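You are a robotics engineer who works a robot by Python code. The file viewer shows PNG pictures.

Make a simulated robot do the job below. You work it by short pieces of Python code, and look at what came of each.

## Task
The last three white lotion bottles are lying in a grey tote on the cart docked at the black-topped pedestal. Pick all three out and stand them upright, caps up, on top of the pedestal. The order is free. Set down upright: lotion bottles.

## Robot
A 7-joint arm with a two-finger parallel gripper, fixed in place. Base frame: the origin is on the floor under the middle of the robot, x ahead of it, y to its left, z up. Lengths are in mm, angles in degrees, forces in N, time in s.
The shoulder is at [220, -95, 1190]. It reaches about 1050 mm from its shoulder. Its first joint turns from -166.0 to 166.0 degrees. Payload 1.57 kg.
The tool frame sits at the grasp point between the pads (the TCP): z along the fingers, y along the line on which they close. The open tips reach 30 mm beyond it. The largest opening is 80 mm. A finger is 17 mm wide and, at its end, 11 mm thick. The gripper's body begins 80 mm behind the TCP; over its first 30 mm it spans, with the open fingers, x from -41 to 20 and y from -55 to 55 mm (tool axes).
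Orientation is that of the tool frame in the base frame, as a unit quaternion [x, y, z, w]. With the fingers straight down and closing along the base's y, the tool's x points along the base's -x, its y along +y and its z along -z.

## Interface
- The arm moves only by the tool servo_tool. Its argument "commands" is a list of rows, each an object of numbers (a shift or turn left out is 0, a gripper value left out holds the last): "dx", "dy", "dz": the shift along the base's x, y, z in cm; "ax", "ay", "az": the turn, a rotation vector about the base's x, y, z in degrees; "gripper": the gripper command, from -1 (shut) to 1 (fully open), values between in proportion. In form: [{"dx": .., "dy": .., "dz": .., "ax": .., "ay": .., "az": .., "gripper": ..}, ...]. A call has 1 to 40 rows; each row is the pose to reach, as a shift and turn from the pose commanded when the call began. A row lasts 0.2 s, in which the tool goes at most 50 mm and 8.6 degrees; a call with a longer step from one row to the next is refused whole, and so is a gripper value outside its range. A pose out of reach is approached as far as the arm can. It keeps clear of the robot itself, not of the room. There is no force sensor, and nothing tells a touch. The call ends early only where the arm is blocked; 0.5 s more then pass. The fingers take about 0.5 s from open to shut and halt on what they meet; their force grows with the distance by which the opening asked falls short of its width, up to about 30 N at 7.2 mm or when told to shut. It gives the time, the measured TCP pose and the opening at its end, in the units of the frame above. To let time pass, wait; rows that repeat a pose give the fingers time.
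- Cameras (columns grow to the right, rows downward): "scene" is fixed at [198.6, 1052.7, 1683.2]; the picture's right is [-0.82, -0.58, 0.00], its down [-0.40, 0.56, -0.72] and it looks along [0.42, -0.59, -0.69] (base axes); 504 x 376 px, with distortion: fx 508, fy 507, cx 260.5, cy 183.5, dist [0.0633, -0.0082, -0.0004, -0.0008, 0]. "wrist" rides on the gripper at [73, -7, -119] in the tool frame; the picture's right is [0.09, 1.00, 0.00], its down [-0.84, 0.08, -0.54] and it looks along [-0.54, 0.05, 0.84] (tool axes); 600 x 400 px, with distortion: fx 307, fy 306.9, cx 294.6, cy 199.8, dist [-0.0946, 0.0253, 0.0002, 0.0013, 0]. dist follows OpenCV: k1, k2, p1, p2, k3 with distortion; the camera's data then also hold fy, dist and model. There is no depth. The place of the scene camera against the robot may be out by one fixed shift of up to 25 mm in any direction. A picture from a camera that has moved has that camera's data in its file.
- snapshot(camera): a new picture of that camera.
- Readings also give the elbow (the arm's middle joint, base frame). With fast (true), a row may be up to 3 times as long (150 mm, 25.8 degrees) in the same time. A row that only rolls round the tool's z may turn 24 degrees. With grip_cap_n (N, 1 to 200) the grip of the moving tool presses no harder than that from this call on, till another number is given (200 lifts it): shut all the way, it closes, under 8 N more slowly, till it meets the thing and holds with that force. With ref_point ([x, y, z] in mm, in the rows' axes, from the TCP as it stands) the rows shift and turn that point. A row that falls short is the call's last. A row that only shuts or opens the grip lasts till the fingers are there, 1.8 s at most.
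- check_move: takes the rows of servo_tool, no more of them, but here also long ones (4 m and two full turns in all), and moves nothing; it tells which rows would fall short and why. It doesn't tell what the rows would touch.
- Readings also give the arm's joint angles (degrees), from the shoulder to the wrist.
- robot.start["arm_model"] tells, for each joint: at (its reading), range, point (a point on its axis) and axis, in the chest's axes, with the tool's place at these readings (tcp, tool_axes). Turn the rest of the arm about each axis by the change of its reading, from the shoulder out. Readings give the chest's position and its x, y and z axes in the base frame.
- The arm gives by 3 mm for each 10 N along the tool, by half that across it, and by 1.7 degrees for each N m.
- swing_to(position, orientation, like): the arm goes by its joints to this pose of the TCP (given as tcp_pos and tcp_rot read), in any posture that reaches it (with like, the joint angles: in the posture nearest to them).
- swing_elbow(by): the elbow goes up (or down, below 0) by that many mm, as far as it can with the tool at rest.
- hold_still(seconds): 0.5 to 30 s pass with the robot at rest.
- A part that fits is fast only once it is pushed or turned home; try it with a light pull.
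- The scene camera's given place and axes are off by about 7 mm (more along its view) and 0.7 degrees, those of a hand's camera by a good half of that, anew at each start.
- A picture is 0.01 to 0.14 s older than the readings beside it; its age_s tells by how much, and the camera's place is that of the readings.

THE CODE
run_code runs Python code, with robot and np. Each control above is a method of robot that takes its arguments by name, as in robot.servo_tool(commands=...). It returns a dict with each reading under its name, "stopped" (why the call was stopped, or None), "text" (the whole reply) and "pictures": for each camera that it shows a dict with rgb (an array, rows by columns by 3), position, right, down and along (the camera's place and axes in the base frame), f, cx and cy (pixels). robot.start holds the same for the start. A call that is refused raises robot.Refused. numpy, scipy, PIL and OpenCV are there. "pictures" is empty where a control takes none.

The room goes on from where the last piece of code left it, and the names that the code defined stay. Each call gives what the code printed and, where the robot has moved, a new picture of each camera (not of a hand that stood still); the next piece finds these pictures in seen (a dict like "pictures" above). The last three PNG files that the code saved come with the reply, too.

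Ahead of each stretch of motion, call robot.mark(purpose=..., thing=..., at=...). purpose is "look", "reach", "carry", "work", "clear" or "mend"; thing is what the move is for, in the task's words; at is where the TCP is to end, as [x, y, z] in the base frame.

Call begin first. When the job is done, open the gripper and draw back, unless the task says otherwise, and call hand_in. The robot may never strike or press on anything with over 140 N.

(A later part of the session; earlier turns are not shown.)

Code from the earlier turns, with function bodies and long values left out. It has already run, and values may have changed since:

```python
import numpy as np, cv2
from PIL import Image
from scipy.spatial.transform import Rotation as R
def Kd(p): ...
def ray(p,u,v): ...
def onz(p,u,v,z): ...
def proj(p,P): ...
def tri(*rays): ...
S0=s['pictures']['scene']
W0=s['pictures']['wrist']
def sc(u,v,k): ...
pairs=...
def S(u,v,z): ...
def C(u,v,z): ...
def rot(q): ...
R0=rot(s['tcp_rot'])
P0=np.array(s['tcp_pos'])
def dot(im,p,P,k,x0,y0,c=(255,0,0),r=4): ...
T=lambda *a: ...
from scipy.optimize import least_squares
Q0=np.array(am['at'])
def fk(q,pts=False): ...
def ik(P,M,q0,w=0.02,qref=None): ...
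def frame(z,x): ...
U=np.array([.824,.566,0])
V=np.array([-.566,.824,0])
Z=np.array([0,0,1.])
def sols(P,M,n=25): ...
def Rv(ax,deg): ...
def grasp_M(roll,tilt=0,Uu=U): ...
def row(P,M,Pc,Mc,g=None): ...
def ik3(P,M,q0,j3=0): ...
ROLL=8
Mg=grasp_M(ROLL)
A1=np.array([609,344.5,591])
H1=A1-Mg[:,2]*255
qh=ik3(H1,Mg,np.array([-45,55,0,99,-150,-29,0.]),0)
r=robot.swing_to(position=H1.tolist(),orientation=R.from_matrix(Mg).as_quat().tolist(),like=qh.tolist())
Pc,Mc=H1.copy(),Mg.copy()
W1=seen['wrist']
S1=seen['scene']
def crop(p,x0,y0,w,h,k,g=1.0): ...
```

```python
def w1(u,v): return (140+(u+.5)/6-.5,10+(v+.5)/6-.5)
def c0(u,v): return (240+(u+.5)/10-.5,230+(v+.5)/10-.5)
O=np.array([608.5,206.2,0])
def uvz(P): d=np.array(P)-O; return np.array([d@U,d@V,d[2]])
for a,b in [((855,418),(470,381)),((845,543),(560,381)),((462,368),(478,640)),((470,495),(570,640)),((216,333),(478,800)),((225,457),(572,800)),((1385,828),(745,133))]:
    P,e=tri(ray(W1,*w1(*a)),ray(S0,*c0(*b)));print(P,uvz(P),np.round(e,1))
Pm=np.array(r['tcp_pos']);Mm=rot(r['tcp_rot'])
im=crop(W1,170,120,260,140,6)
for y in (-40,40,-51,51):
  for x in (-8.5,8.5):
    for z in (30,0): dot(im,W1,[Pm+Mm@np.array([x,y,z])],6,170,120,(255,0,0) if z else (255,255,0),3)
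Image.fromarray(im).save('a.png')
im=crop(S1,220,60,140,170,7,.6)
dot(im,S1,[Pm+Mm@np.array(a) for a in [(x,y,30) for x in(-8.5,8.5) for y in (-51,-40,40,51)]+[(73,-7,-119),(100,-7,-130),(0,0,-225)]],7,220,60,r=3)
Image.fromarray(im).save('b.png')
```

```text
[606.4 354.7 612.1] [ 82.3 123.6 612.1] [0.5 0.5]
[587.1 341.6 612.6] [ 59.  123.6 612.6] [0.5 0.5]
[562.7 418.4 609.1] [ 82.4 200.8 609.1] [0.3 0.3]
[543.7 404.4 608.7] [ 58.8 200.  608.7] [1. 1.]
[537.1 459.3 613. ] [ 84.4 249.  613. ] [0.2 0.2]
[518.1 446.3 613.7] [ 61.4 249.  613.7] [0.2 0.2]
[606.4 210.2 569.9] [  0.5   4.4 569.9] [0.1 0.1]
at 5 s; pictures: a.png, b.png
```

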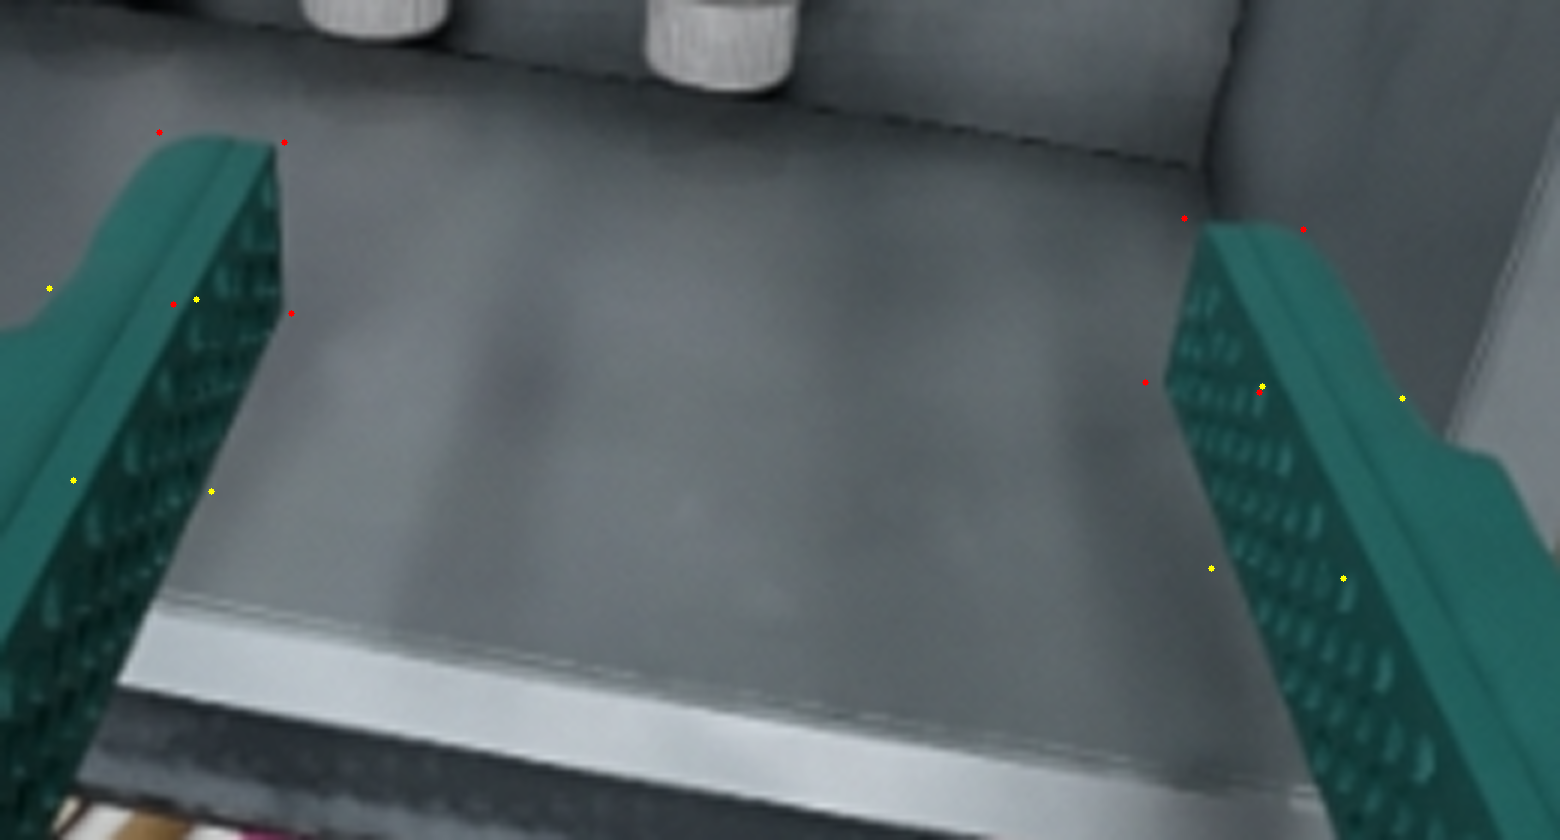

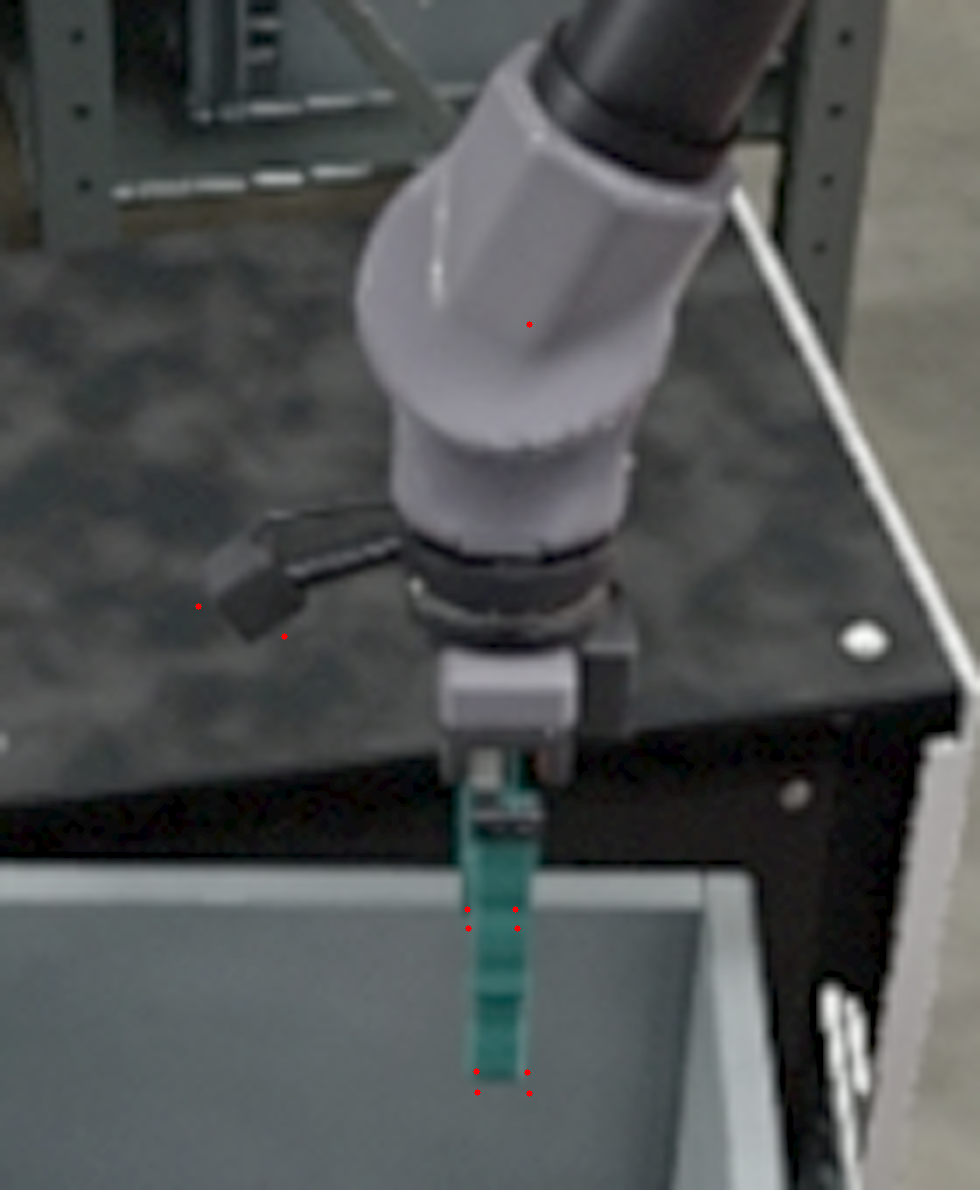

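```python
edW=[[(822,200),(812,350),(800,550),(1067,230),(1050,400),(1028,590)],[(425,160),(432,350),(438,510),(670,170),(670,380),(667,530)],[(126,120),(140,300),(154,470),(372,130),(380,330),(386,480)]]
edS=[[(350,304),(570,308),(350,487),(570,492)],[(350,546),(580,547),(350,740),(580,742)],[(350,757),(590,757),(350,960),(590,963)]]
def axis(v,yaw,z): return O+U*80+V*v+Z*z, Rv(Z,yaw)@U
def ldist(o,rr,a,d):
    n=np.cross(rr,d);return abs((a-o)@n)/np.linalg.norm(n)
def f(x):
    res=[]
    for i in range(3):
        a,d=axis(x[2+2*i],x[3+2*i],x[0])
        res+=[ldist(*ray(W1,*w1(*e)),a,d)-x[1] for e in edW[i]]
        res+=[.5*(ldist(*ray(S0,*c0(*e)),a,d)-x[1]) for e in edS[i]]
    return res
o=least_squares(f,[591,24,114,0,189,0,252,0]);print(o.x,np.abs(o.fun).max())
zc,rad=o.x[:2];BV=o.x[2::2];BY=o.x[3::2]
def circ(c,d,rr,n=40):
    e1=np.cross(d,[0.01,0.02,1.]) if abs(d[2])<.9 else np.cross(d,[1.,0,0]);e1/=np.linalg.norm(e1);e2=np.cross(d,e1)
    return [c+rr*(np.cos(t)*e1+np.sin(t)*e2) for t in np.linspace(0,2*np.pi,n,endpoint=False)]
im=crop(W1,140,10,260,160,6);im2=crop(S0,240,230,120,120,10)
for i in range(3):
    a,d=axis(BV[i],BY[i],zc)
    for uu,rr in ((122,rad),(50,rad),(14,16)):
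        dot(im,W1,circ(a+d*(uu-80),d,rr),6,140,10,r=2);dot(im2,S0,circ(a+d*(uu-80),d,rr),10,240,230,r=2)
Image.fromarray(im).save('a.png');Image.fromarray(im2).save('b.png')
# wall: floor line and rim
print([uvz(onz(W1,*w1(*e),zc-rad)) for e in [(20,630),(700,725),(1385,828)]])
print([uvz(onz(W1,170+(u+.5)/6-.5,120+(v+.5)/6-.5,776)) for u,v in [(160,600),(1300,795),(125,685),(980,835)]])
```

```text
[590.1  23.4 112.8   0.3 189.2   0.8 250.8  -0.5] 0.536158529486638
[array([  2. , 331.7, 566.7]), array([  0.3, 161.7, 566.7]), array([ -0.8,   3.9, 566.7])]
[array([ -1.5, 159.1, 776. ]), array([ -2.5,   5.4, 776. ]), array([-17.8, 165.8, 776. ]), array([-18.4,  44.8, 776. ])]
at 5 s; pictures: a.png, b.png
```

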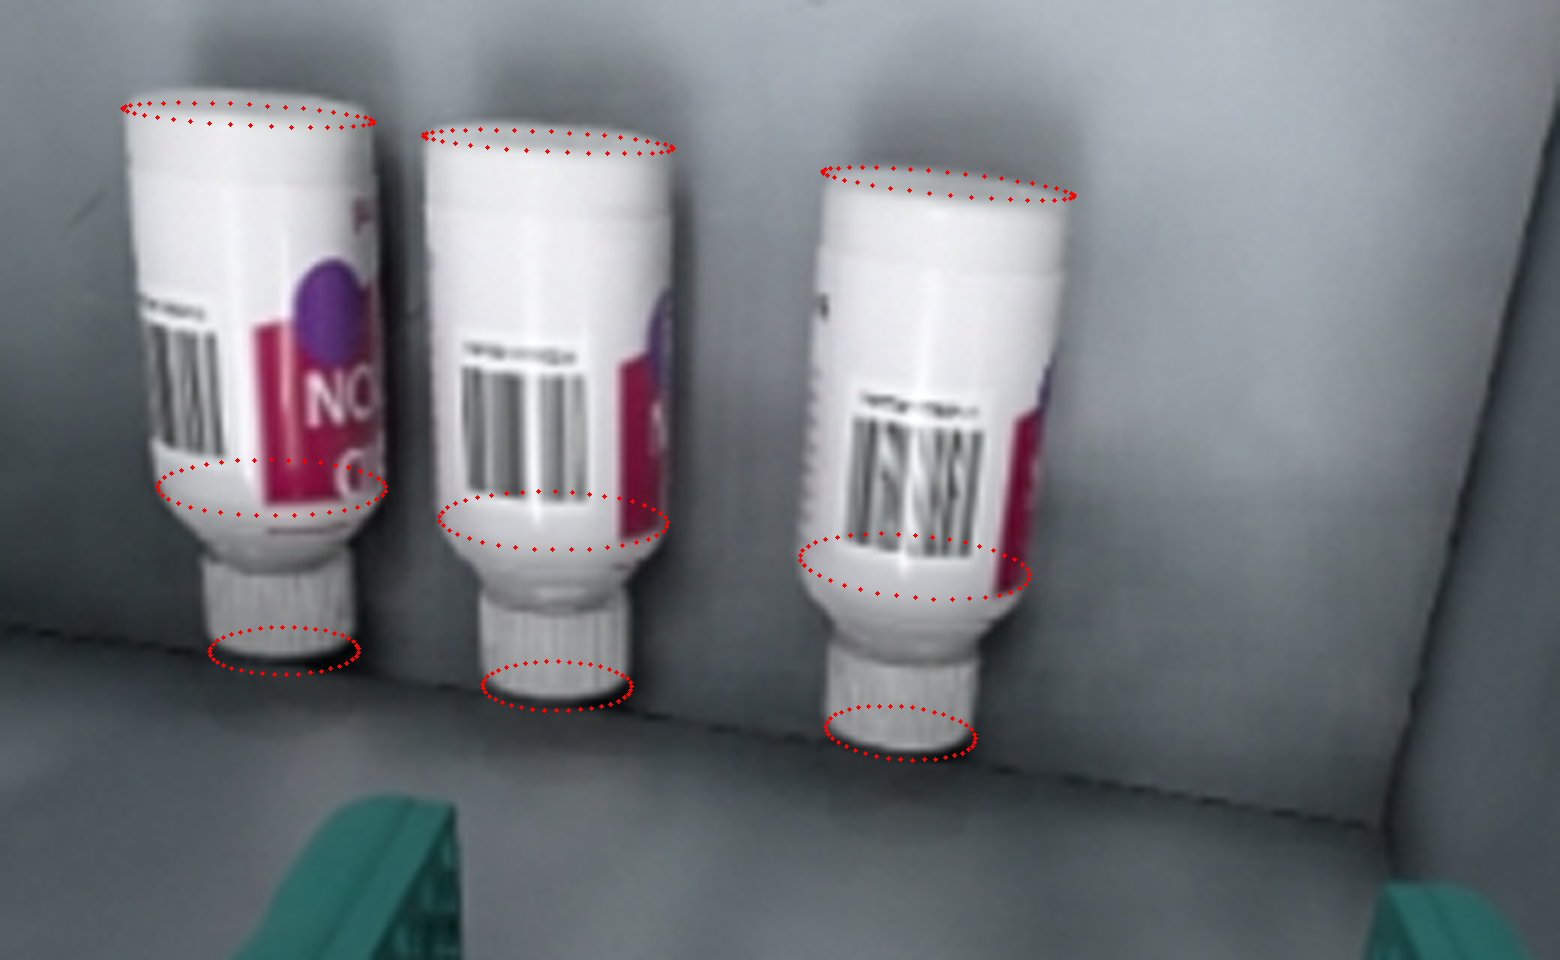

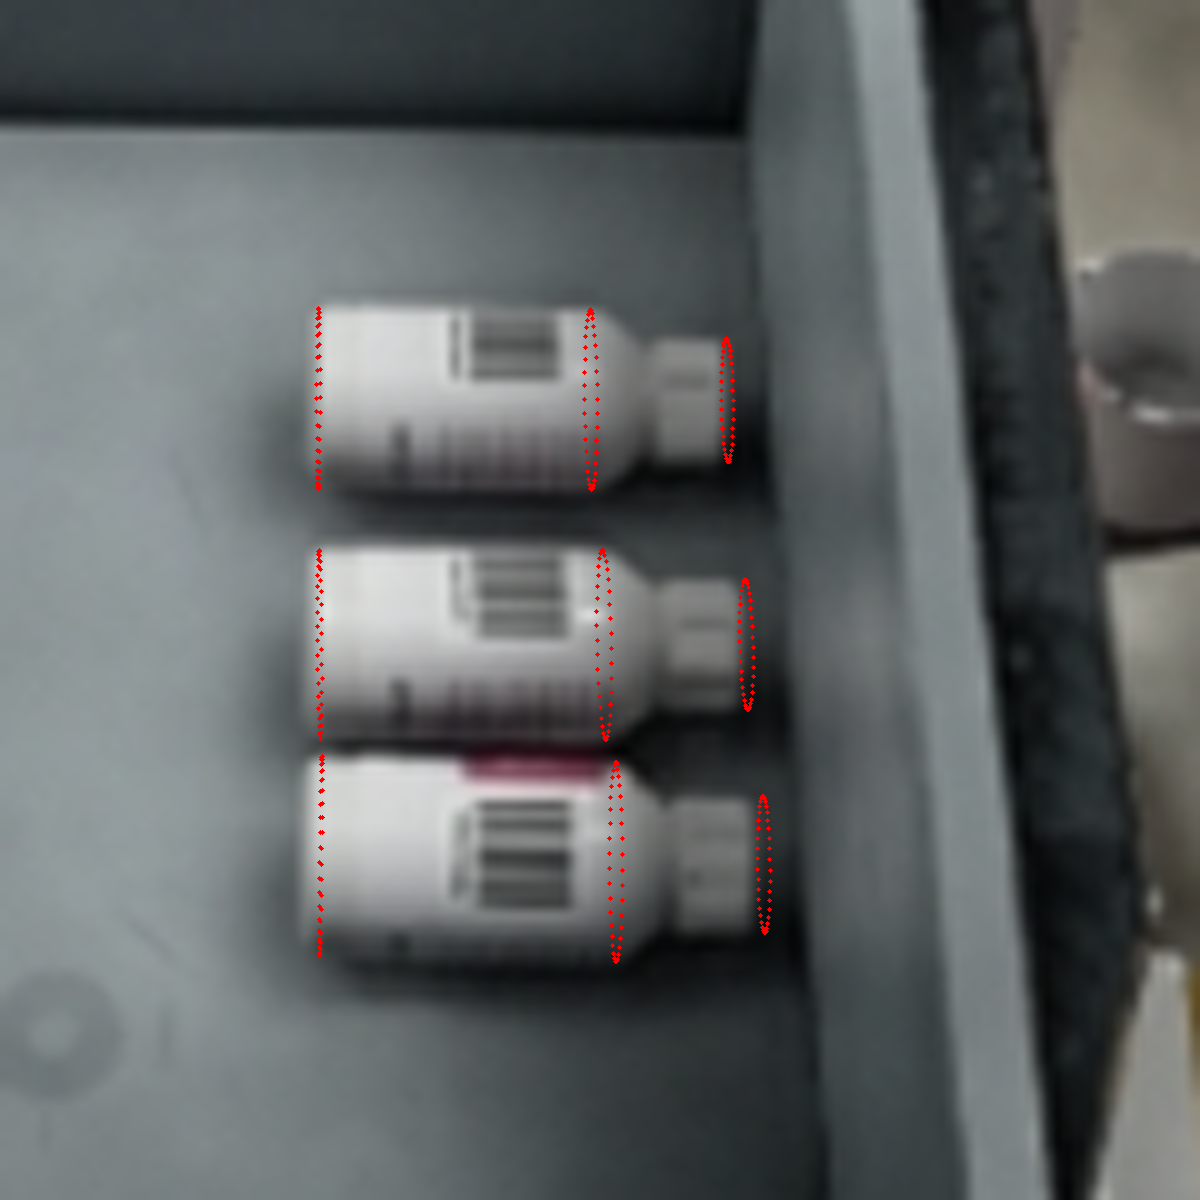

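```python
from scipy.spatial.transform import Slerp
def go(poses,grip=None,**kw):
    global Pc,Mc,last
    rows=[row(p,m,Pc,Mc,None if grip is None else (grip[i] if hasattr(grip,'__len__') else grip)) for i,(p,m) in enumerate(poses)]
    last=robot.servo_tool(commands=rows,**kw)
    Pc,Mc=np.array(poses[-1][0],float),poses[-1][1].copy()
    print(last['text']);print('stopped',last['stopped'],'err',np.array(last['tcp_pos'])-Pc,np.degrees(R.from_matrix(rot(last['tcp_rot'])@Mc.T).as_rotvec()))
    return last
def line(P1,M1,n,Pa=None,Ma=None,ease=True):
    Pa=Pc if Pa is None else Pa;Ma=Mc if Ma is None else Ma
    sl=Slerp([0,1],R.from_matrix([Ma,M1]));out=[]
    for t in np.linspace(0,1,n+1)[1:]:
        if ease: t=.5*t+.5*(3*t*t-2*t**3)
        t=min(1,t)
        out.append((Pa+(P1-Pa)*t,sl(t).as_matrix()))
    return out
a,d=axis(BV[0],0,zc);A1=a+d*(78-80);Mg=grasp_M(ROLL,0,d)
G1=A1-Mg[:,2]*16
go(line(G1-Mg[:,2]*55,Mg,6),grip=0.5)
```

```text
t: 6.2
tcp_pos: [614.3, 335.2, 659.4]
tcp_rot: [0.952, 0.297, -0.021, -0.067]
gripper_width: 59.9
joint angles: [-46.8, 77.6, -3.1, 86.8, -136.6, -20.4, -20.1]
elbow: [516.9, 221.3, 1244.2]
joints allow a turn about the tool's z of: [210.0, -170.0]
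chest position: [220.3, 0.9, 1189.7]
chest axes: [[1.0, 0.0, -0.001], [0.0, 1.0, -0.0005], [0.001, 0.0005, 1.0]]
stopped None err [-0.2  0.  -1. ] [0.  0.  0.2]
at 6 s; pictures: scene, wrist
```

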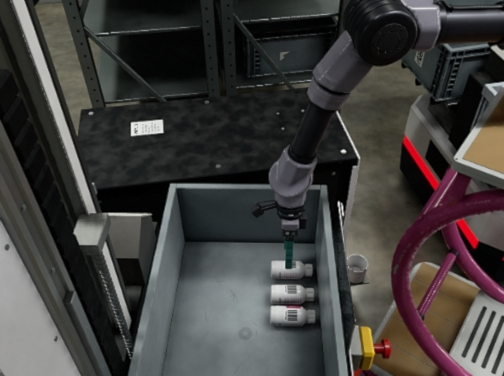

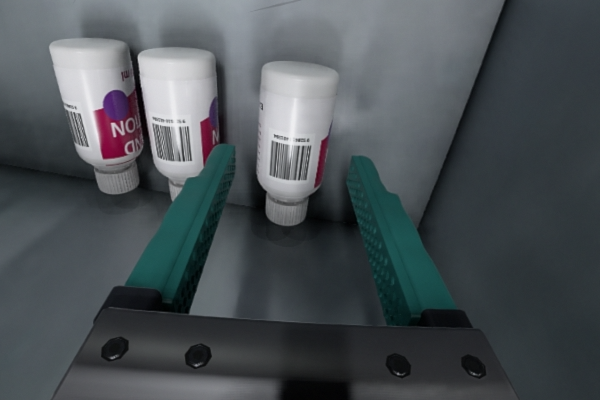

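```python
W2=seen['wrist']
im=crop(W2,30,20,360,220,4)
UB=[122.5,123,125]
for i in range(3):
    a,d=axis(BV[i],BY[i],zc)
    for uu,rr in ((UB[i],rad),(UB[i]-72,rad),(UB[i]-107.5,16)):
        dot(im,W2,circ(a+d*(uu-80),d,rr),4,30,20,r=2)
Image.fromarray(im).save('a.png')
Image.fromarray(crop(W2,230,50,130,180,7)).save('b.png')
```

```text
at 6 s; pictures: a.png, b.png
```

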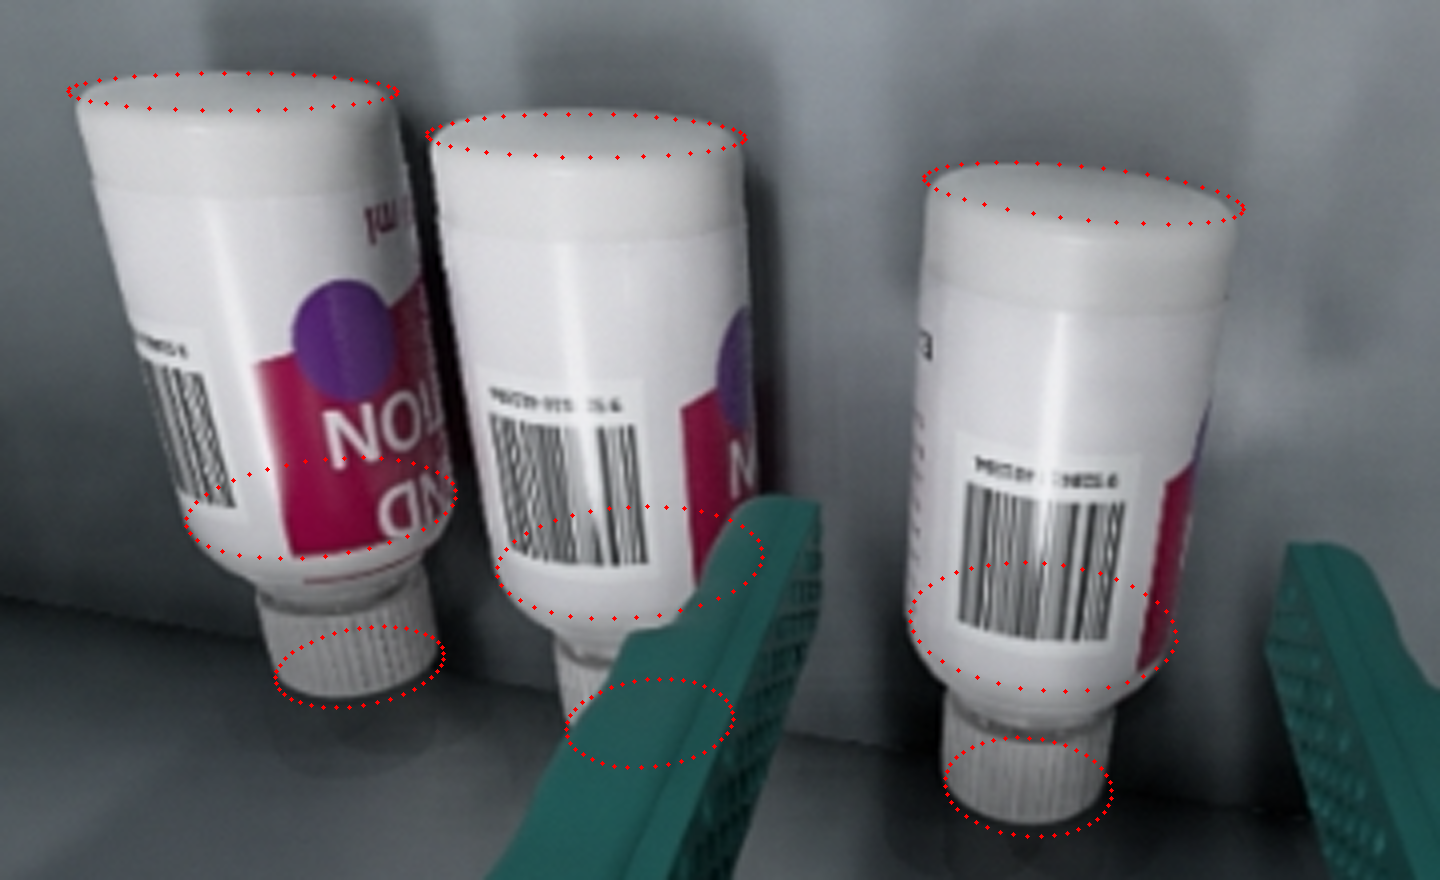

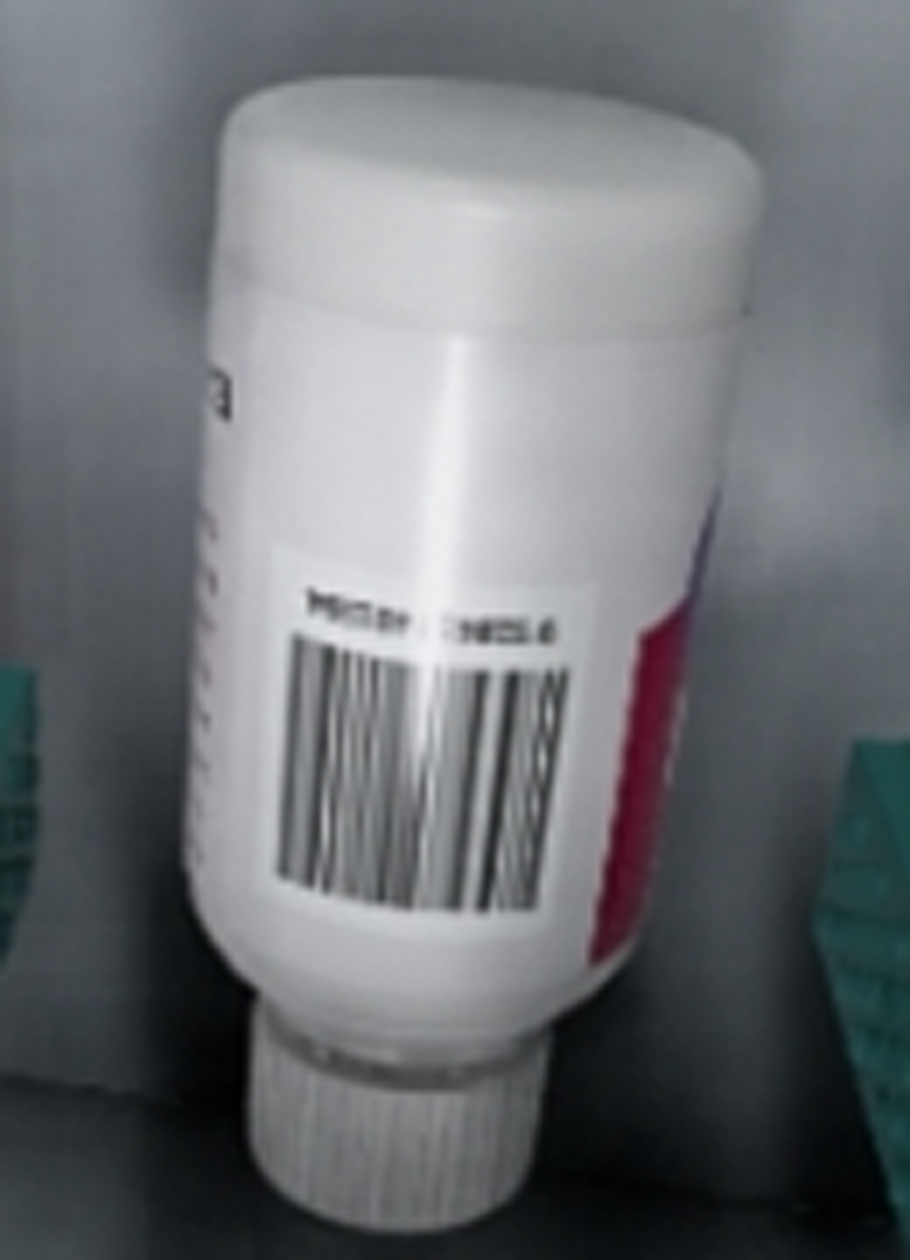

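```python
ps=line(G1,Mg,3)
go(ps+[ps[-1]]*2,grip=[.5,.5,.5,.5,-1],grip_cap_n=24)
```

```text
t: 8.1
tcp_pos: [611.3, 341.6, 606.3]
tcp_rot: [0.952, 0.297, -0.022, -0.067]
gripper_width: 45.1
joint angles: [-47.5, 84.7, -3.3, 79.8, -135.4, -20.5, -20.1]
elbow: [517.7, 223.5, 1188.9]
joints allow a turn about the tool's z of: [200.0, -170.0]
chest position: [220.3, 1.0, 1189.7]
chest axes: [[1.0, 0.0, -0.001], [0.0, 1.0, -0.0006], [0.001, 0.0006, 1.0]]
stopped None err [1.1 0.1 0.3] [0.  0.2 0.2]
at 8 s; pictures: scene, wrist
```

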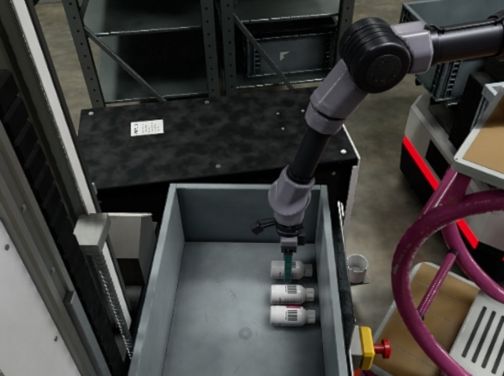

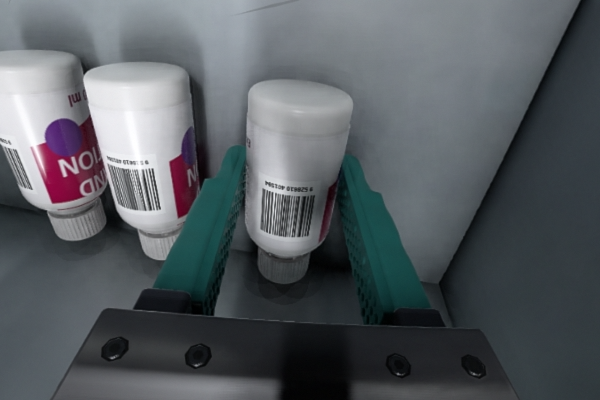

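```python
W3=seen['wrist'];S3=seen['scene'];Pg1=np.array(last['tcp_pos']);Mg1=rot(last['tcp_rot'])
def blob(p,u,v,h=4):
    u,v=int(round(u)),int(round(v));g=p['rgb'][v-h:v+h+1,u-h:u+h+1].astype(float).mean(2)
    w=np.clip(g-(np.median(np.r_[g[0],g[-1],g[:,0],g[:,-1]])*.7+g.max()*.3),0,None);yy,xx=np.mgrid[-h:h+1,-h:h+1]
    return (u+(w*xx).sum()/w.sum(),v+(w*yy).sum()/w.sum())
obs=[]
for i,(a,b) in enumerate(pairs[:5]):
    obs.append([(S0,'s',blob(S0,*sc(*a,3))),(W0,'w',blob(W0,*sc(*b,2.5),h=9 if i==0 else 6))])
obs[0].append((W1,'w',blob(W1,572,291,10)))
def w2(u,v): return (30+(u+.5)/4-.5,20+(v+.5)/4-.5)
for a,b,c in [((855,418),(470,381),(968,481)),((845,543),(560,381),(957,620)),((462,368),(478,640),(490,412)),((470,495),(570,640),(516,556)),((216,333),(478,800),(203,373)),((225,457),(572,800),(237,505))]:
    obs.append([(W1,'w',w1(*a)),(S0,'s',c0(*b)),(W2,'w',w2(*c))])
obs.append([(W1,'w',w1(1385,828)),(S0,'s',c0(745,133)),(W3,'w',(439.5,283))])
obs.append([(S0,'s',sc(978,556,3)),(W0,'w',sc(1385,355,2.5))]);obs.append([(S0,'s',sc(511,551,3)),(W0,'w',sc(1410,890,2.5))])
def adj(p,x):
    M=np.array([p['right'],p['down'],p['along']]).T;u_,_,vt=np.linalg.svd(M);M=u_@vt
    q=dict(p);q['position']=p['position']+M@x[:3];M=M@R.from_rotvec(np.radians(x[3:6])).as_matrix()
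    q['right'],q['down'],q['along']=M.T;return q
X0=np.array([tri(*[ray(p,*uv) for p,_,uv in o_])[0] for o_ in obs])
def fw(u,v): return (170+(u+.5)/6-.5,120+(v+.5)/6-.5)
def f(x):
    res=[];X=x[13:].reshape(-1,3);hw=x[12]
    for P,o_ in zip(X,obs):
        for p,t,uv in o_: res+=list((proj(adj(p,x[:6] if t=='s' else x[6:12]),P)[0]-uv)/(.5 if t=='s' else .8))
    w=adj(W1,x[6:12])
    for tp,uv in [((8.5,hw,30),(275,146)),((-8.5,hw,30),(284,315)),((8.5,-hw,30),(1206,222)),((-8.5,-hw,30),(1165,386))]:
        tp=np.array(tp)*[1,-1,1];res+=list((proj(w,Pm+Mm@tp)[0]-fw(*uv))/.8)
    # fingertips in the scene
    res+=list((proj(adj(S0,x[:6]),P0+R0@np.array([0,hw+7,30]))[0]-(345+18.2-.5,123.7-.5))/1.)
    res+=list((proj(adj(S1,x[:6]),Pm+Mm@np.array([0,-hw-7,30]))[0]-(220+497/7-.5,60+1081/7-.5))/1.)
    res+=list(x[:3]/10)+list(x[3:6]/.5)+list(x[6:9]/2.5)+list(x[9:12]/.3)+[(hw-40.7)/.7]
    res+=list((X[1:5,2]-X[0,2])/1.)
    return res
o=least_squares(f,np.r_[np.zeros(12),41,X0.ravel()]);xs,xw=o.x[:6],o.x[6:12]
print(o.x[:13],np.abs(o.fun).max());X=o.x[13:].reshape(-1,3);print(X0);print(X)
cov=np.linalg.inv(o.jac.T@o.jac);print(np.sqrt(np.diag(cov))[13:28])
Image.fromarray(crop(W0,60,80,300,240,5,.6)).save('a.png')
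Image.fromarray(crop(S0,260,70,120,110,10,.6)).save('b.png')
Image.fromarray(crop(W1,430,160,170,200,6,.5)).save('c.png')
```

```text
[-4.7  8.6  1.9  0.2  0.3  0.2 -0.5 -0.1 -0.1  0.1 -0.   0.  41.3] 1.213364364330829
[[ 676.7  -68.2  681.5]
 [ 834.7 -121.9  676.9]
 [ 895.4 -183.5  676.1]
 [ 895.3  -61.6  676.9]
 [ 956.5 -123.   675.8]
 [ 606.7  354.8  611.6]
 [ 587.4  341.7  612.1]
 [ 562.9  418.7  609.1]
 [ 543.6  404.4  609.1]
 [ 537.2  459.6  613. ]
 [ 518.3  446.5  613.4]
 [ 606.3  209.8  567.4]
 [ 602.2  184.4  776.9]
 [ 934.1  410.5  774.5]]
[[ 675.4  -69.8  678.2]
 [ 830.2 -121.7  678. ]
 [ 889.7 -182.4  678.1]
 [ 890.7  -61.7  678. ]
 [ 950.4 -122.3  678. ]
 [ 605.   355.4  607.2]
 [ 585.4  342.3  608. ]
 [ 561.1  420.3  606.4]
 [ 541.4  405.5  606.6]
 [ 535.7  461.7  610.9]
 [ 516.5  448.5  611. ]
 [ 604.5  208.7  563.4]
 [ 600.5  185.5  774. ]
 [ 932.7  409.6  772.5]]
[1.  1.  1.6 1.9 1.5 1.8 2.3 1.8 1.8 2.  1.5 1.8 2.4 1.7 1.8]
at 8 s; pictures: a.png, b.png, c.png
```

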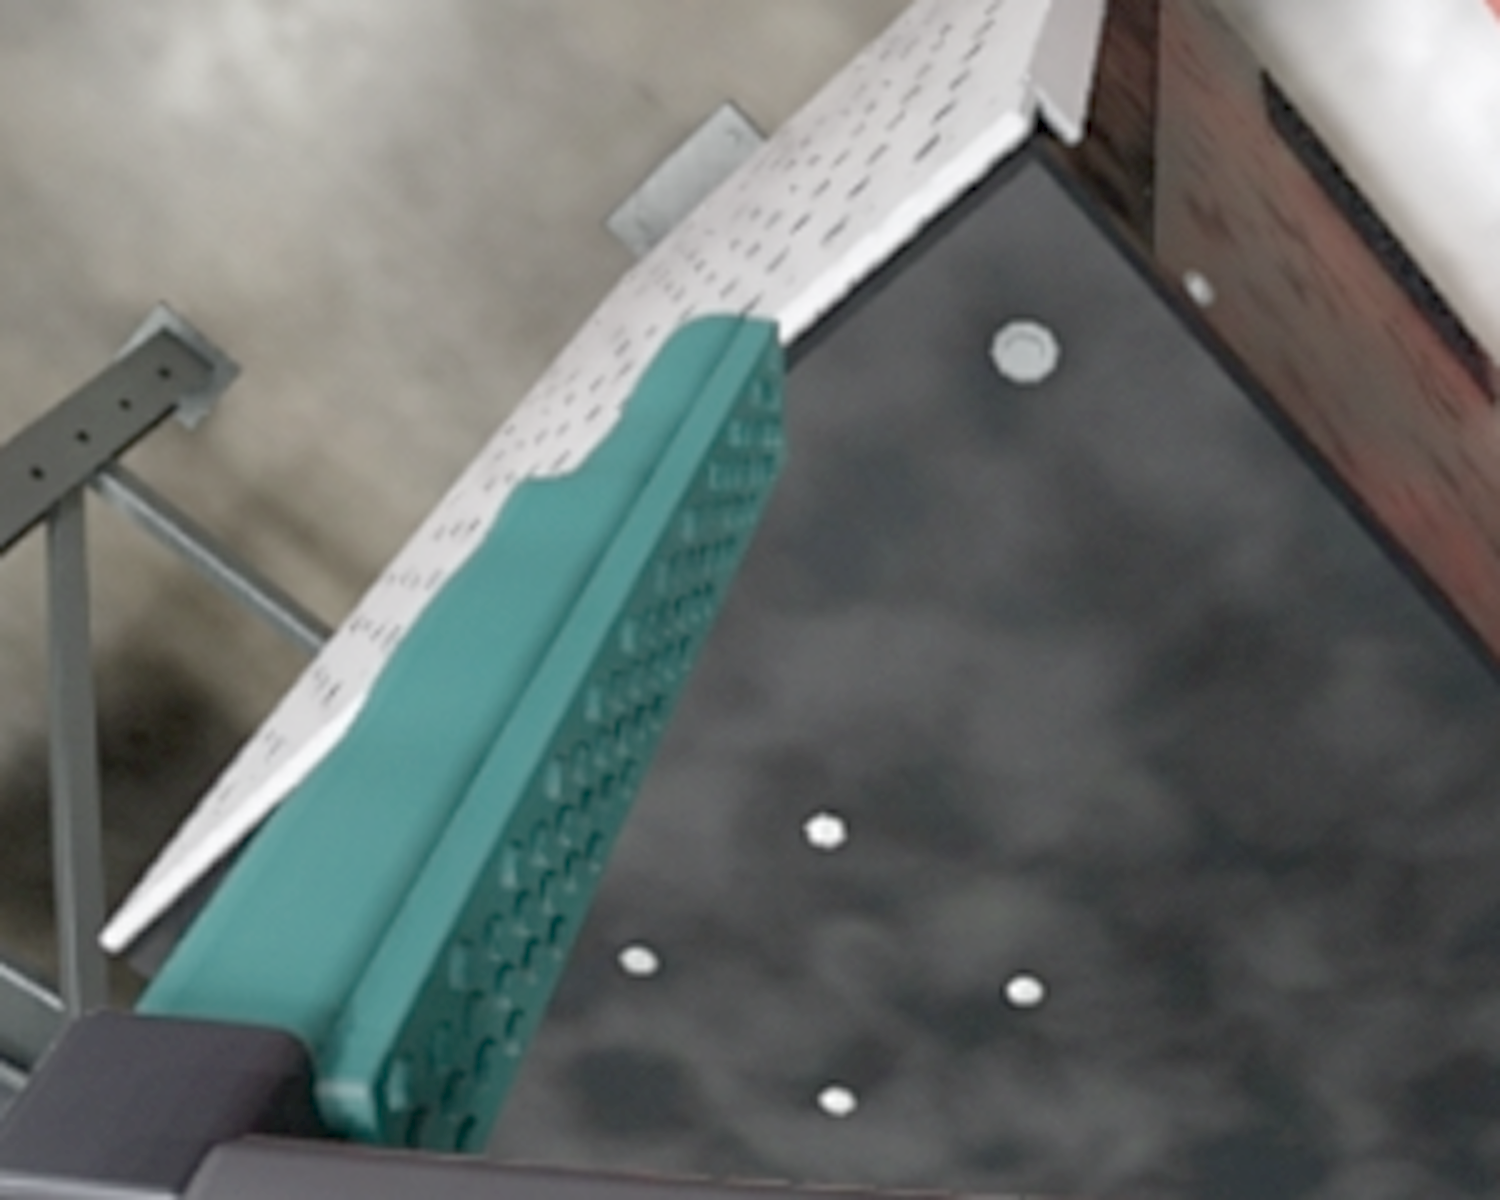

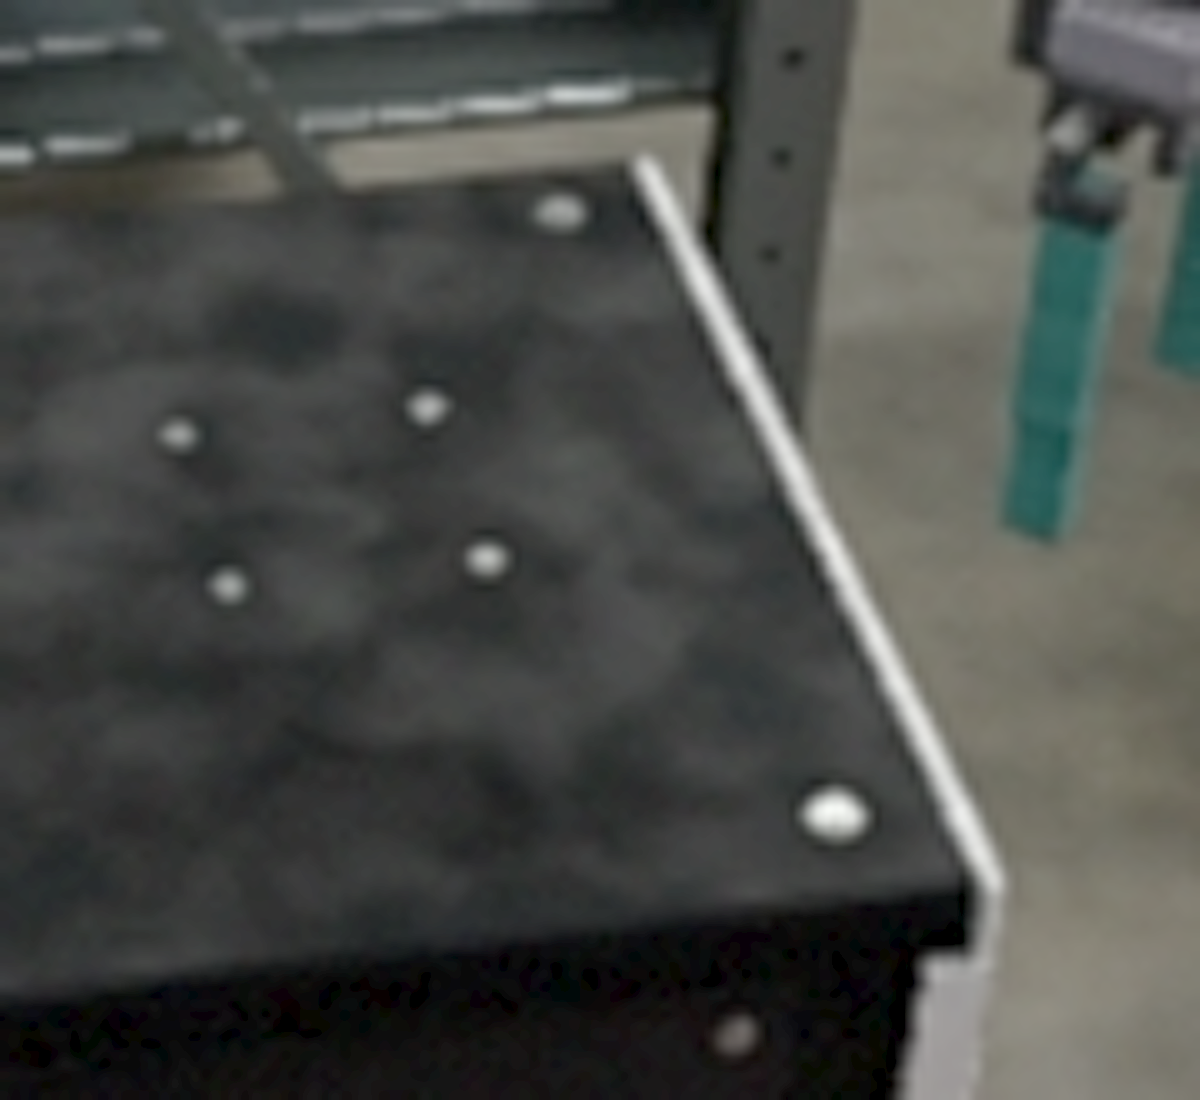

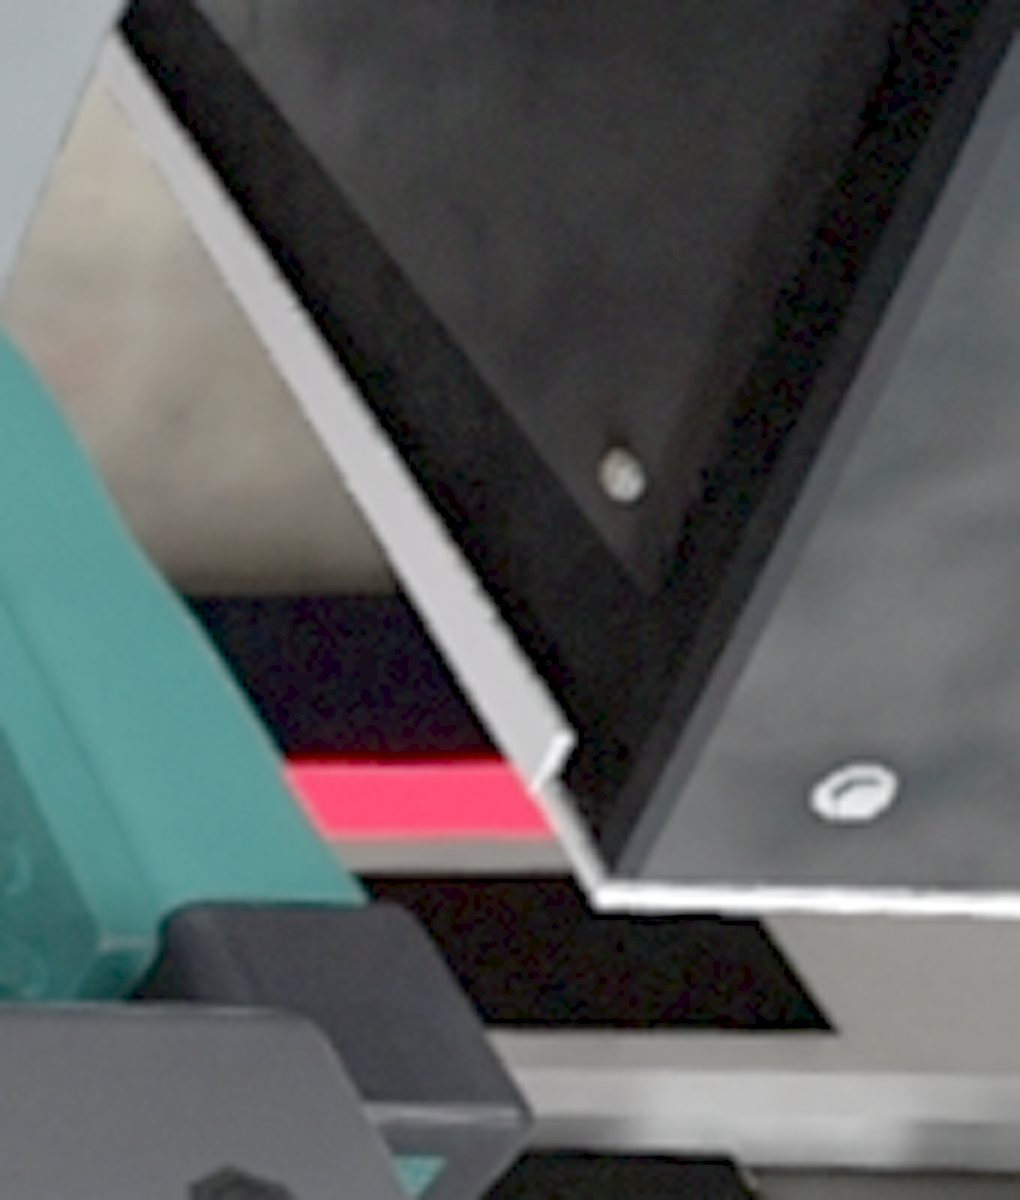

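```python
W0a=adj(W0,xw);S0a=adj(S0,xs)
def cc(u,v,x0,y0,k): return (x0+(u+.5)/k-.5,y0+(v+.5)/k-.5)
ZT=677
c1=onz(W0a,*cc(1035,150,60,80,5),ZT);c2=onz(W0a,*cc(135,965,60,80,5),ZT)
p1=tri(ray(W0a,*cc(1020,120,60,80,5)),ray(S0a,*cc(990,880,260,70,10)),ray(adj(W1,xw),*cc(600,895,430,160,6)));p2=tri(ray(W0a,*cc(110,940,60,80,5)),ray(S0a,*cc(643,160,260,70,10)))
print(c1,c2,p1,p2)
E=(X[2]-X[1]+X[4]-X[3]);E[2]=0;E/=np.linalg.norm(E);N=np.cross(Z,E);COR=c1*[1,1,0]
def en(P): d=np.array(P)-COR;return np.array([d@E,d@N,d[2]])
print(E*100,N*100,en(c2),en(p1[0]),en(p2[0]),[en(x) for x in X[:5]])
def toolcam(p,res):
    Pt=np.array(res['tcp_pos']);Mt=rot(res['tcp_rot']);q=adj(p,xw)
    q['position']=Mt.T@(q['position']-Pt)
    for k_ in('right','down','along'):q[k_]=Mt.T@q[k_]
    return q
T3=toolcam(W3,last)
im=crop(W3,220,60,160,240,5)
for xx,rr in ((44.5,23.3),(-27.5,23.3),(-63,16)): dot(im,T3,circ(np.array([xx,0,18.]),np.array([1.,0,0]),rr),5,220,60,r=2)
Image.fromarray(im).save('a.png')
```

```text
[628.  -69.7 677. ] [ 914.2 -352.2  677. ] (array([622.8, -73.2, 673.5]), [np.float64(0.4769656427934033), np.float64(1.520059955564279), np.float64(1.517223142697782)]) (array([ 908.1, -361.2,  673.4]), [np.float64(0.4267454497409379), np.float64(0.42674544974084094)])
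[ 70.1 -71.3   0. ] [71.3 70.1 -0. ] [402.1   6.1 677. ] [ -1.2  -6.1 673.5] [404.2  -4.5 673.4] [array([ 33.2,  33.7, 678.2]), array([178.8, 107.8, 678. ]), array([263.8, 107.7, 678.1]), array([178.4, 192.9, 678. ]), array([263.5, 193.1, 678. ])]
at 8 s; pictures: a.png
```

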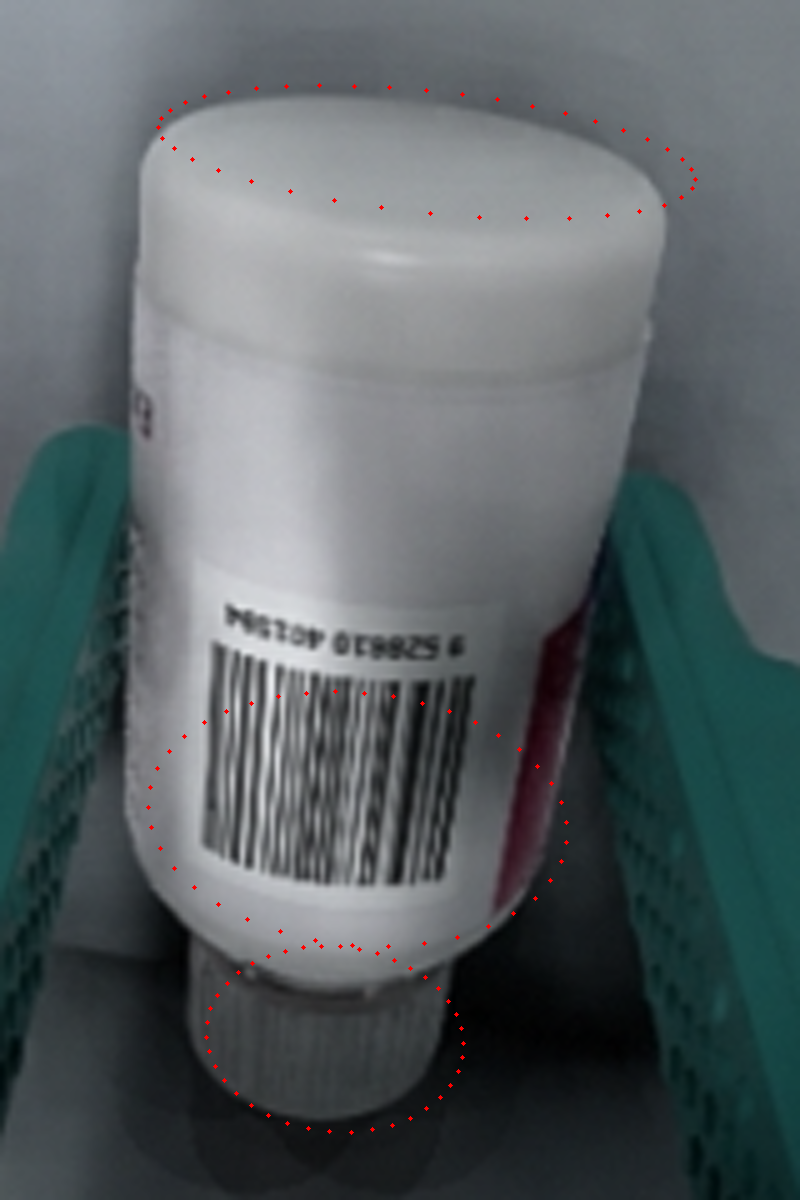

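```python
from scipy.interpolate import PchipInterpolator
Mp=frame(N,-Z)
def spot(e,n=70,h=0,hb=44.5,zb=18): return COR+E*e+N*(n-zb)+Z*(ZT+hb+h)
def handpts(bottle=True):
    pts=[(x,y,z) for x in(-9,9) for y in(-45,45) for z in(30,0,-40)]+[(x,y,z) for x in(-41,20) for y in(-55,55) for z in(-80,-125)]
    pts+=[(x,y,z) for x,z in((100,-130),(80,-112),(88,-155)) for y in(-30,15)]
    for z,rr in((-130,40),(-180,42),(-205,62),(-250,62)): pts+=[(rr*np.cos(t),rr*np.sin(t),z) for t in np.linspace(0,6.28,12)]
    if bottle:
        for x,rr in((45,23.5),(-28,23.5),(-63,16)): pts+=[(x,rr*np.cos(t),18+rr*np.sin(t)) for t in np.linspace(0,6.28,12)]
    return np.array(pts,float)
def boxd(p,lo,hi): return np.linalg.norm(np.maximum(np.maximum(np.array(lo)-p,p-np.array(hi)),0),axis=1)
def clear(P,M,bottle=True,standing=()):
    w=P+handpts(bottle)@M.T;t=np.array([uvz(x) for x in w]);e=np.array([en(x) for x in w])
    dt=min(boxd(t,(-25,-25,400),(0,600,776)).min(),boxd(t,(-25,-25,400),(390,2,776)).min())
    dp=boxd(e,(-5,-10,0),(405,850,ZT)).min()
    db=min([boxd(e,(s_-24,46,ZT),(s_+24,94,ZT+108)).min() for s_ in standing]+[999])
    return np.array([dt,dp,db])
def resample(fn,dmax=46,amax=8.0,start=.5,end=.4):
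    ts=np.linspace(0,1,600);ps=[fn(t) for t in ts]
    c=[0]
    for (p,m),(p2,m2) in zip(ps,ps[1:]): c.append(c[-1]+max(np.linalg.norm(p2-p)/dmax,np.degrees(R.from_matrix(m2@m.T).magnitude())/amax))
    n=int(np.ceil(c[-1]+(1-start)+(1-end)+.25));w=np.ones(n);w[0]=start;w[-1]=end;w[-2]=.75
    return [fn(t) for t in np.interp(np.cumsum(w)/w.sum()*c[-1],c,ts)]
def carry_fn(G,Mg,Pend,Mend=None,zmid=865):
    Mend=Mp if Mend is None else Mend
    H=G-Mg[:,2]*245
    qa=ik3(H,Mg,np.array([-45,55,0,99,-150,-29,0.]),-3);qb=ik3(Pend+Z*60,Mend,np.array([25,90,0,87,-34,-110,34.]),-3)
    L1=G-Mg[:,2]*100;L2=G-Mg[:,2]*195;dv=(Pend-H)*[1,1,0]
    way=[G,L1,L2,(H+dv*.09)*[1,1,0]+Z*(zmid-8),(H+dv*.3)*[1,1,0]+Z*zmid,(H+dv*.65)*[1,1,0]+Z*(zmid-8),(H+dv*.93)*[1,1,0]+Z*(Pend[2]+70),Pend+Z*22,Pend]
    tt=np.array([0,.09,.175,.29,.47,.70,.89,.965,1]);sp=PchipInterpolator(tt,np.array(way))
    def fn(t):
        k=np.clip((t-.17)/(.975-.17),0,1)
        m=fk(qa+(qb-qa)*k)[1]
        e0=R.from_matrix(Mg@fk(qa)[1].T).as_rotvec();e1=R.from_matrix(Mend@fk(qb)[1].T).as_rotvec()
        return sp(t),R.from_rotvec(e0*(1-k)+e1*k).as_matrix()@m
    return fn
def report(ps,bottle=True,standing=()):
    q=np.array(last['joint angles'])
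    for p,m in ps:
        q=ik3(p,m,q,-3);print(p,m[:,2],clear(p,m,bottle,standing),q.round(0))
ps=resample(carry_fn(Pc,Mc,spot(320,h=25)));print(len(ps));report(ps)
print(robot.check_move(commands=[row(p,m,Pc,Mc) for p,m in ps+[(spot(320),Mp)]])['text'])
```

```text
29
[611.9 338.9 628. ] [-0.1  0.1 -1. ] [ 15.  230.8 999. ] [ -47.   82.   -3.   82. -137.  -20.  -20.]
[615.4 333.8 671.9] [-0.1  0.1 -1. ] [ 15.  233.3 999. ] [ -46.   76.   -3.   88. -138.  -21.  -19.]
[618.9 328.8 715.9] [-0.1  0.1 -1. ] [ 15.  242.5 999. ] [ -46.   71.   -3.   92. -140.  -22.  -17.]
[621.7 324.9 760. ] [-0.1  0.1 -1. ] [ 15.1 244.2 999. ] [ -45.   65.   -3.   95. -142.  -24.  -14.]
[625.7 318.9 799.8] [-0.1  0.1 -1. ] [ 14.5 248.3 999. ] [ -45.   61.   -3.   98. -144.  -27.  -10.]
[631.  308.8 820.9] [-0.1  0.1 -1. ] [ 19.9 247.6 999. ] [ -42.   59.   -3.   99. -141.  -31.   -5.]
[638.5 292.9 839.5] [-0.2  0.2 -1. ] [ 28.3 243.5 999. ] [ -40.   57.   -3.   99. -138.  -35.   -1.]
[647.  274.4 852.7] [-0.2  0.2 -1. ] [ 34.4 237.  999. ] [ -37.   56.   -3.  100. -135.  -39.    2.]
[655.4 256.1 857.8] [-0.2  0.2 -0.9] [ 32.1 223.9 999. ] [ -34.   55.   -3.  100. -131.  -42.    4.]
[664.1 237.2 860.2] [-0.3  0.3 -0.9] [ 32.5 209.  999. ] [ -30.   55.   -3.  101. -127.  -45.    6.]
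[673.3 216.9 862.1] [-0.3  0.3 -0.9] [ 36.  194.3 999. ] [ -27.   56.   -3.  101. -122.  -48.    8.]
[683.  195.2 863.6] [-0.3  0.4 -0.9] [ 48.6 180.  999. ] [ -23.   56.   -3.  101. -118.  -51.    9.]
[693.3 172.3 864.5] [-0.3  0.5 -0.8] [ 67.1 166.5 999. ] [ -19.   57.   -3.  101. -114.  -54.   11.]
[704.2 148.1 865. ] [-0.3  0.5 -0.8] [ 77.9 153.9 999. ] [ -15.   58.   -3.  101. -110.  -57.   12.]
[715.8 122.4 864.9] [-0.3  0.6 -0.8] [ 93.9 141.8 999. ] [ -11.   58.   -3.  101. -106.  -60.   14.]
[728.5  94.3 864.4] [-0.2  0.7 -0.7] [116.1 132.  999. ] [  -7.   60.   -3.  100. -103.  -64.   16.]
[742.1  64.3 863.5] [-0.2  0.7 -0.7] [142.5 126.6 999. ] [ -2.  61.  -3.  99. -99. -67.  18.]
[756.3  32.8 862.3] [-0.1  0.8 -0.6] [172.3 125.1 999. ] [  2.  63.  -3.  98. -96. -71.  21.]
[770.9   0.5 860.8] [-0.1  0.8 -0.6] [204.8 123.6 999. ] [  7.  65.  -3.  96. -92. -75.  24.]
[785.6 -32.  858.9] [-0.   0.9 -0.5] [234.8 122.2 999. ] [ 11.  67.  -3.  94. -88. -80.  28.]
[800.2 -64.1 856.7] [ 0.1  0.9 -0.5] [265.1 120.8 999. ] [ 14.  69.  -3.  92. -84. -84.  31.]
[815.2 -97.5 852.9] [ 0.2  0.9 -0.4] [297.4 118.1 999. ] [ 18.  71.  -3.  89. -79. -88.  35.]
[ 831.  -132.4  846.6] [ 0.3  0.9 -0.3] [332.  113.3 999. ] [ 21.  74.  -3.  85. -74. -92.  39.]
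[ 846.7 -167.   837.9] [ 0.4  0.9 -0.3] [367.2 105.3 999. ] [ 25.  78.  -3.  81. -68. -95.  43.]
[ 861.3 -199.3  826.8] [ 0.5  0.9 -0.2] [400.8  90.5 999. ] [ 27.  82.  -3.  77. -62. -99.  47.]
[ 874.  -227.5  812.7] [ 0.6  0.8 -0.1] [431.   78.7 999. ] [  29.   86.   -3.   73.  -55. -101.   50.]
[ 886.5 -255.1  785.4] [ 0.6  0.8 -0.1] [461.2  60.1 999. ] [  31.   91.   -3.   66.  -48. -104.   54.]
[ 889.4 -261.5  763.5] [ 0.7  0.7 -0. ] [469.8  41.3 999. ] [  31.   95.   -3.   64.  -42. -106.   54.]
[ 889.4 -261.5  746.5] [ 0.7  0.7 -0. ] [469.9  24.5 999. ] [  31.   98.   -3.   61.  -41. -105.   55.]
every row is in reach
at 8 s; pictures: scene, wrist
```

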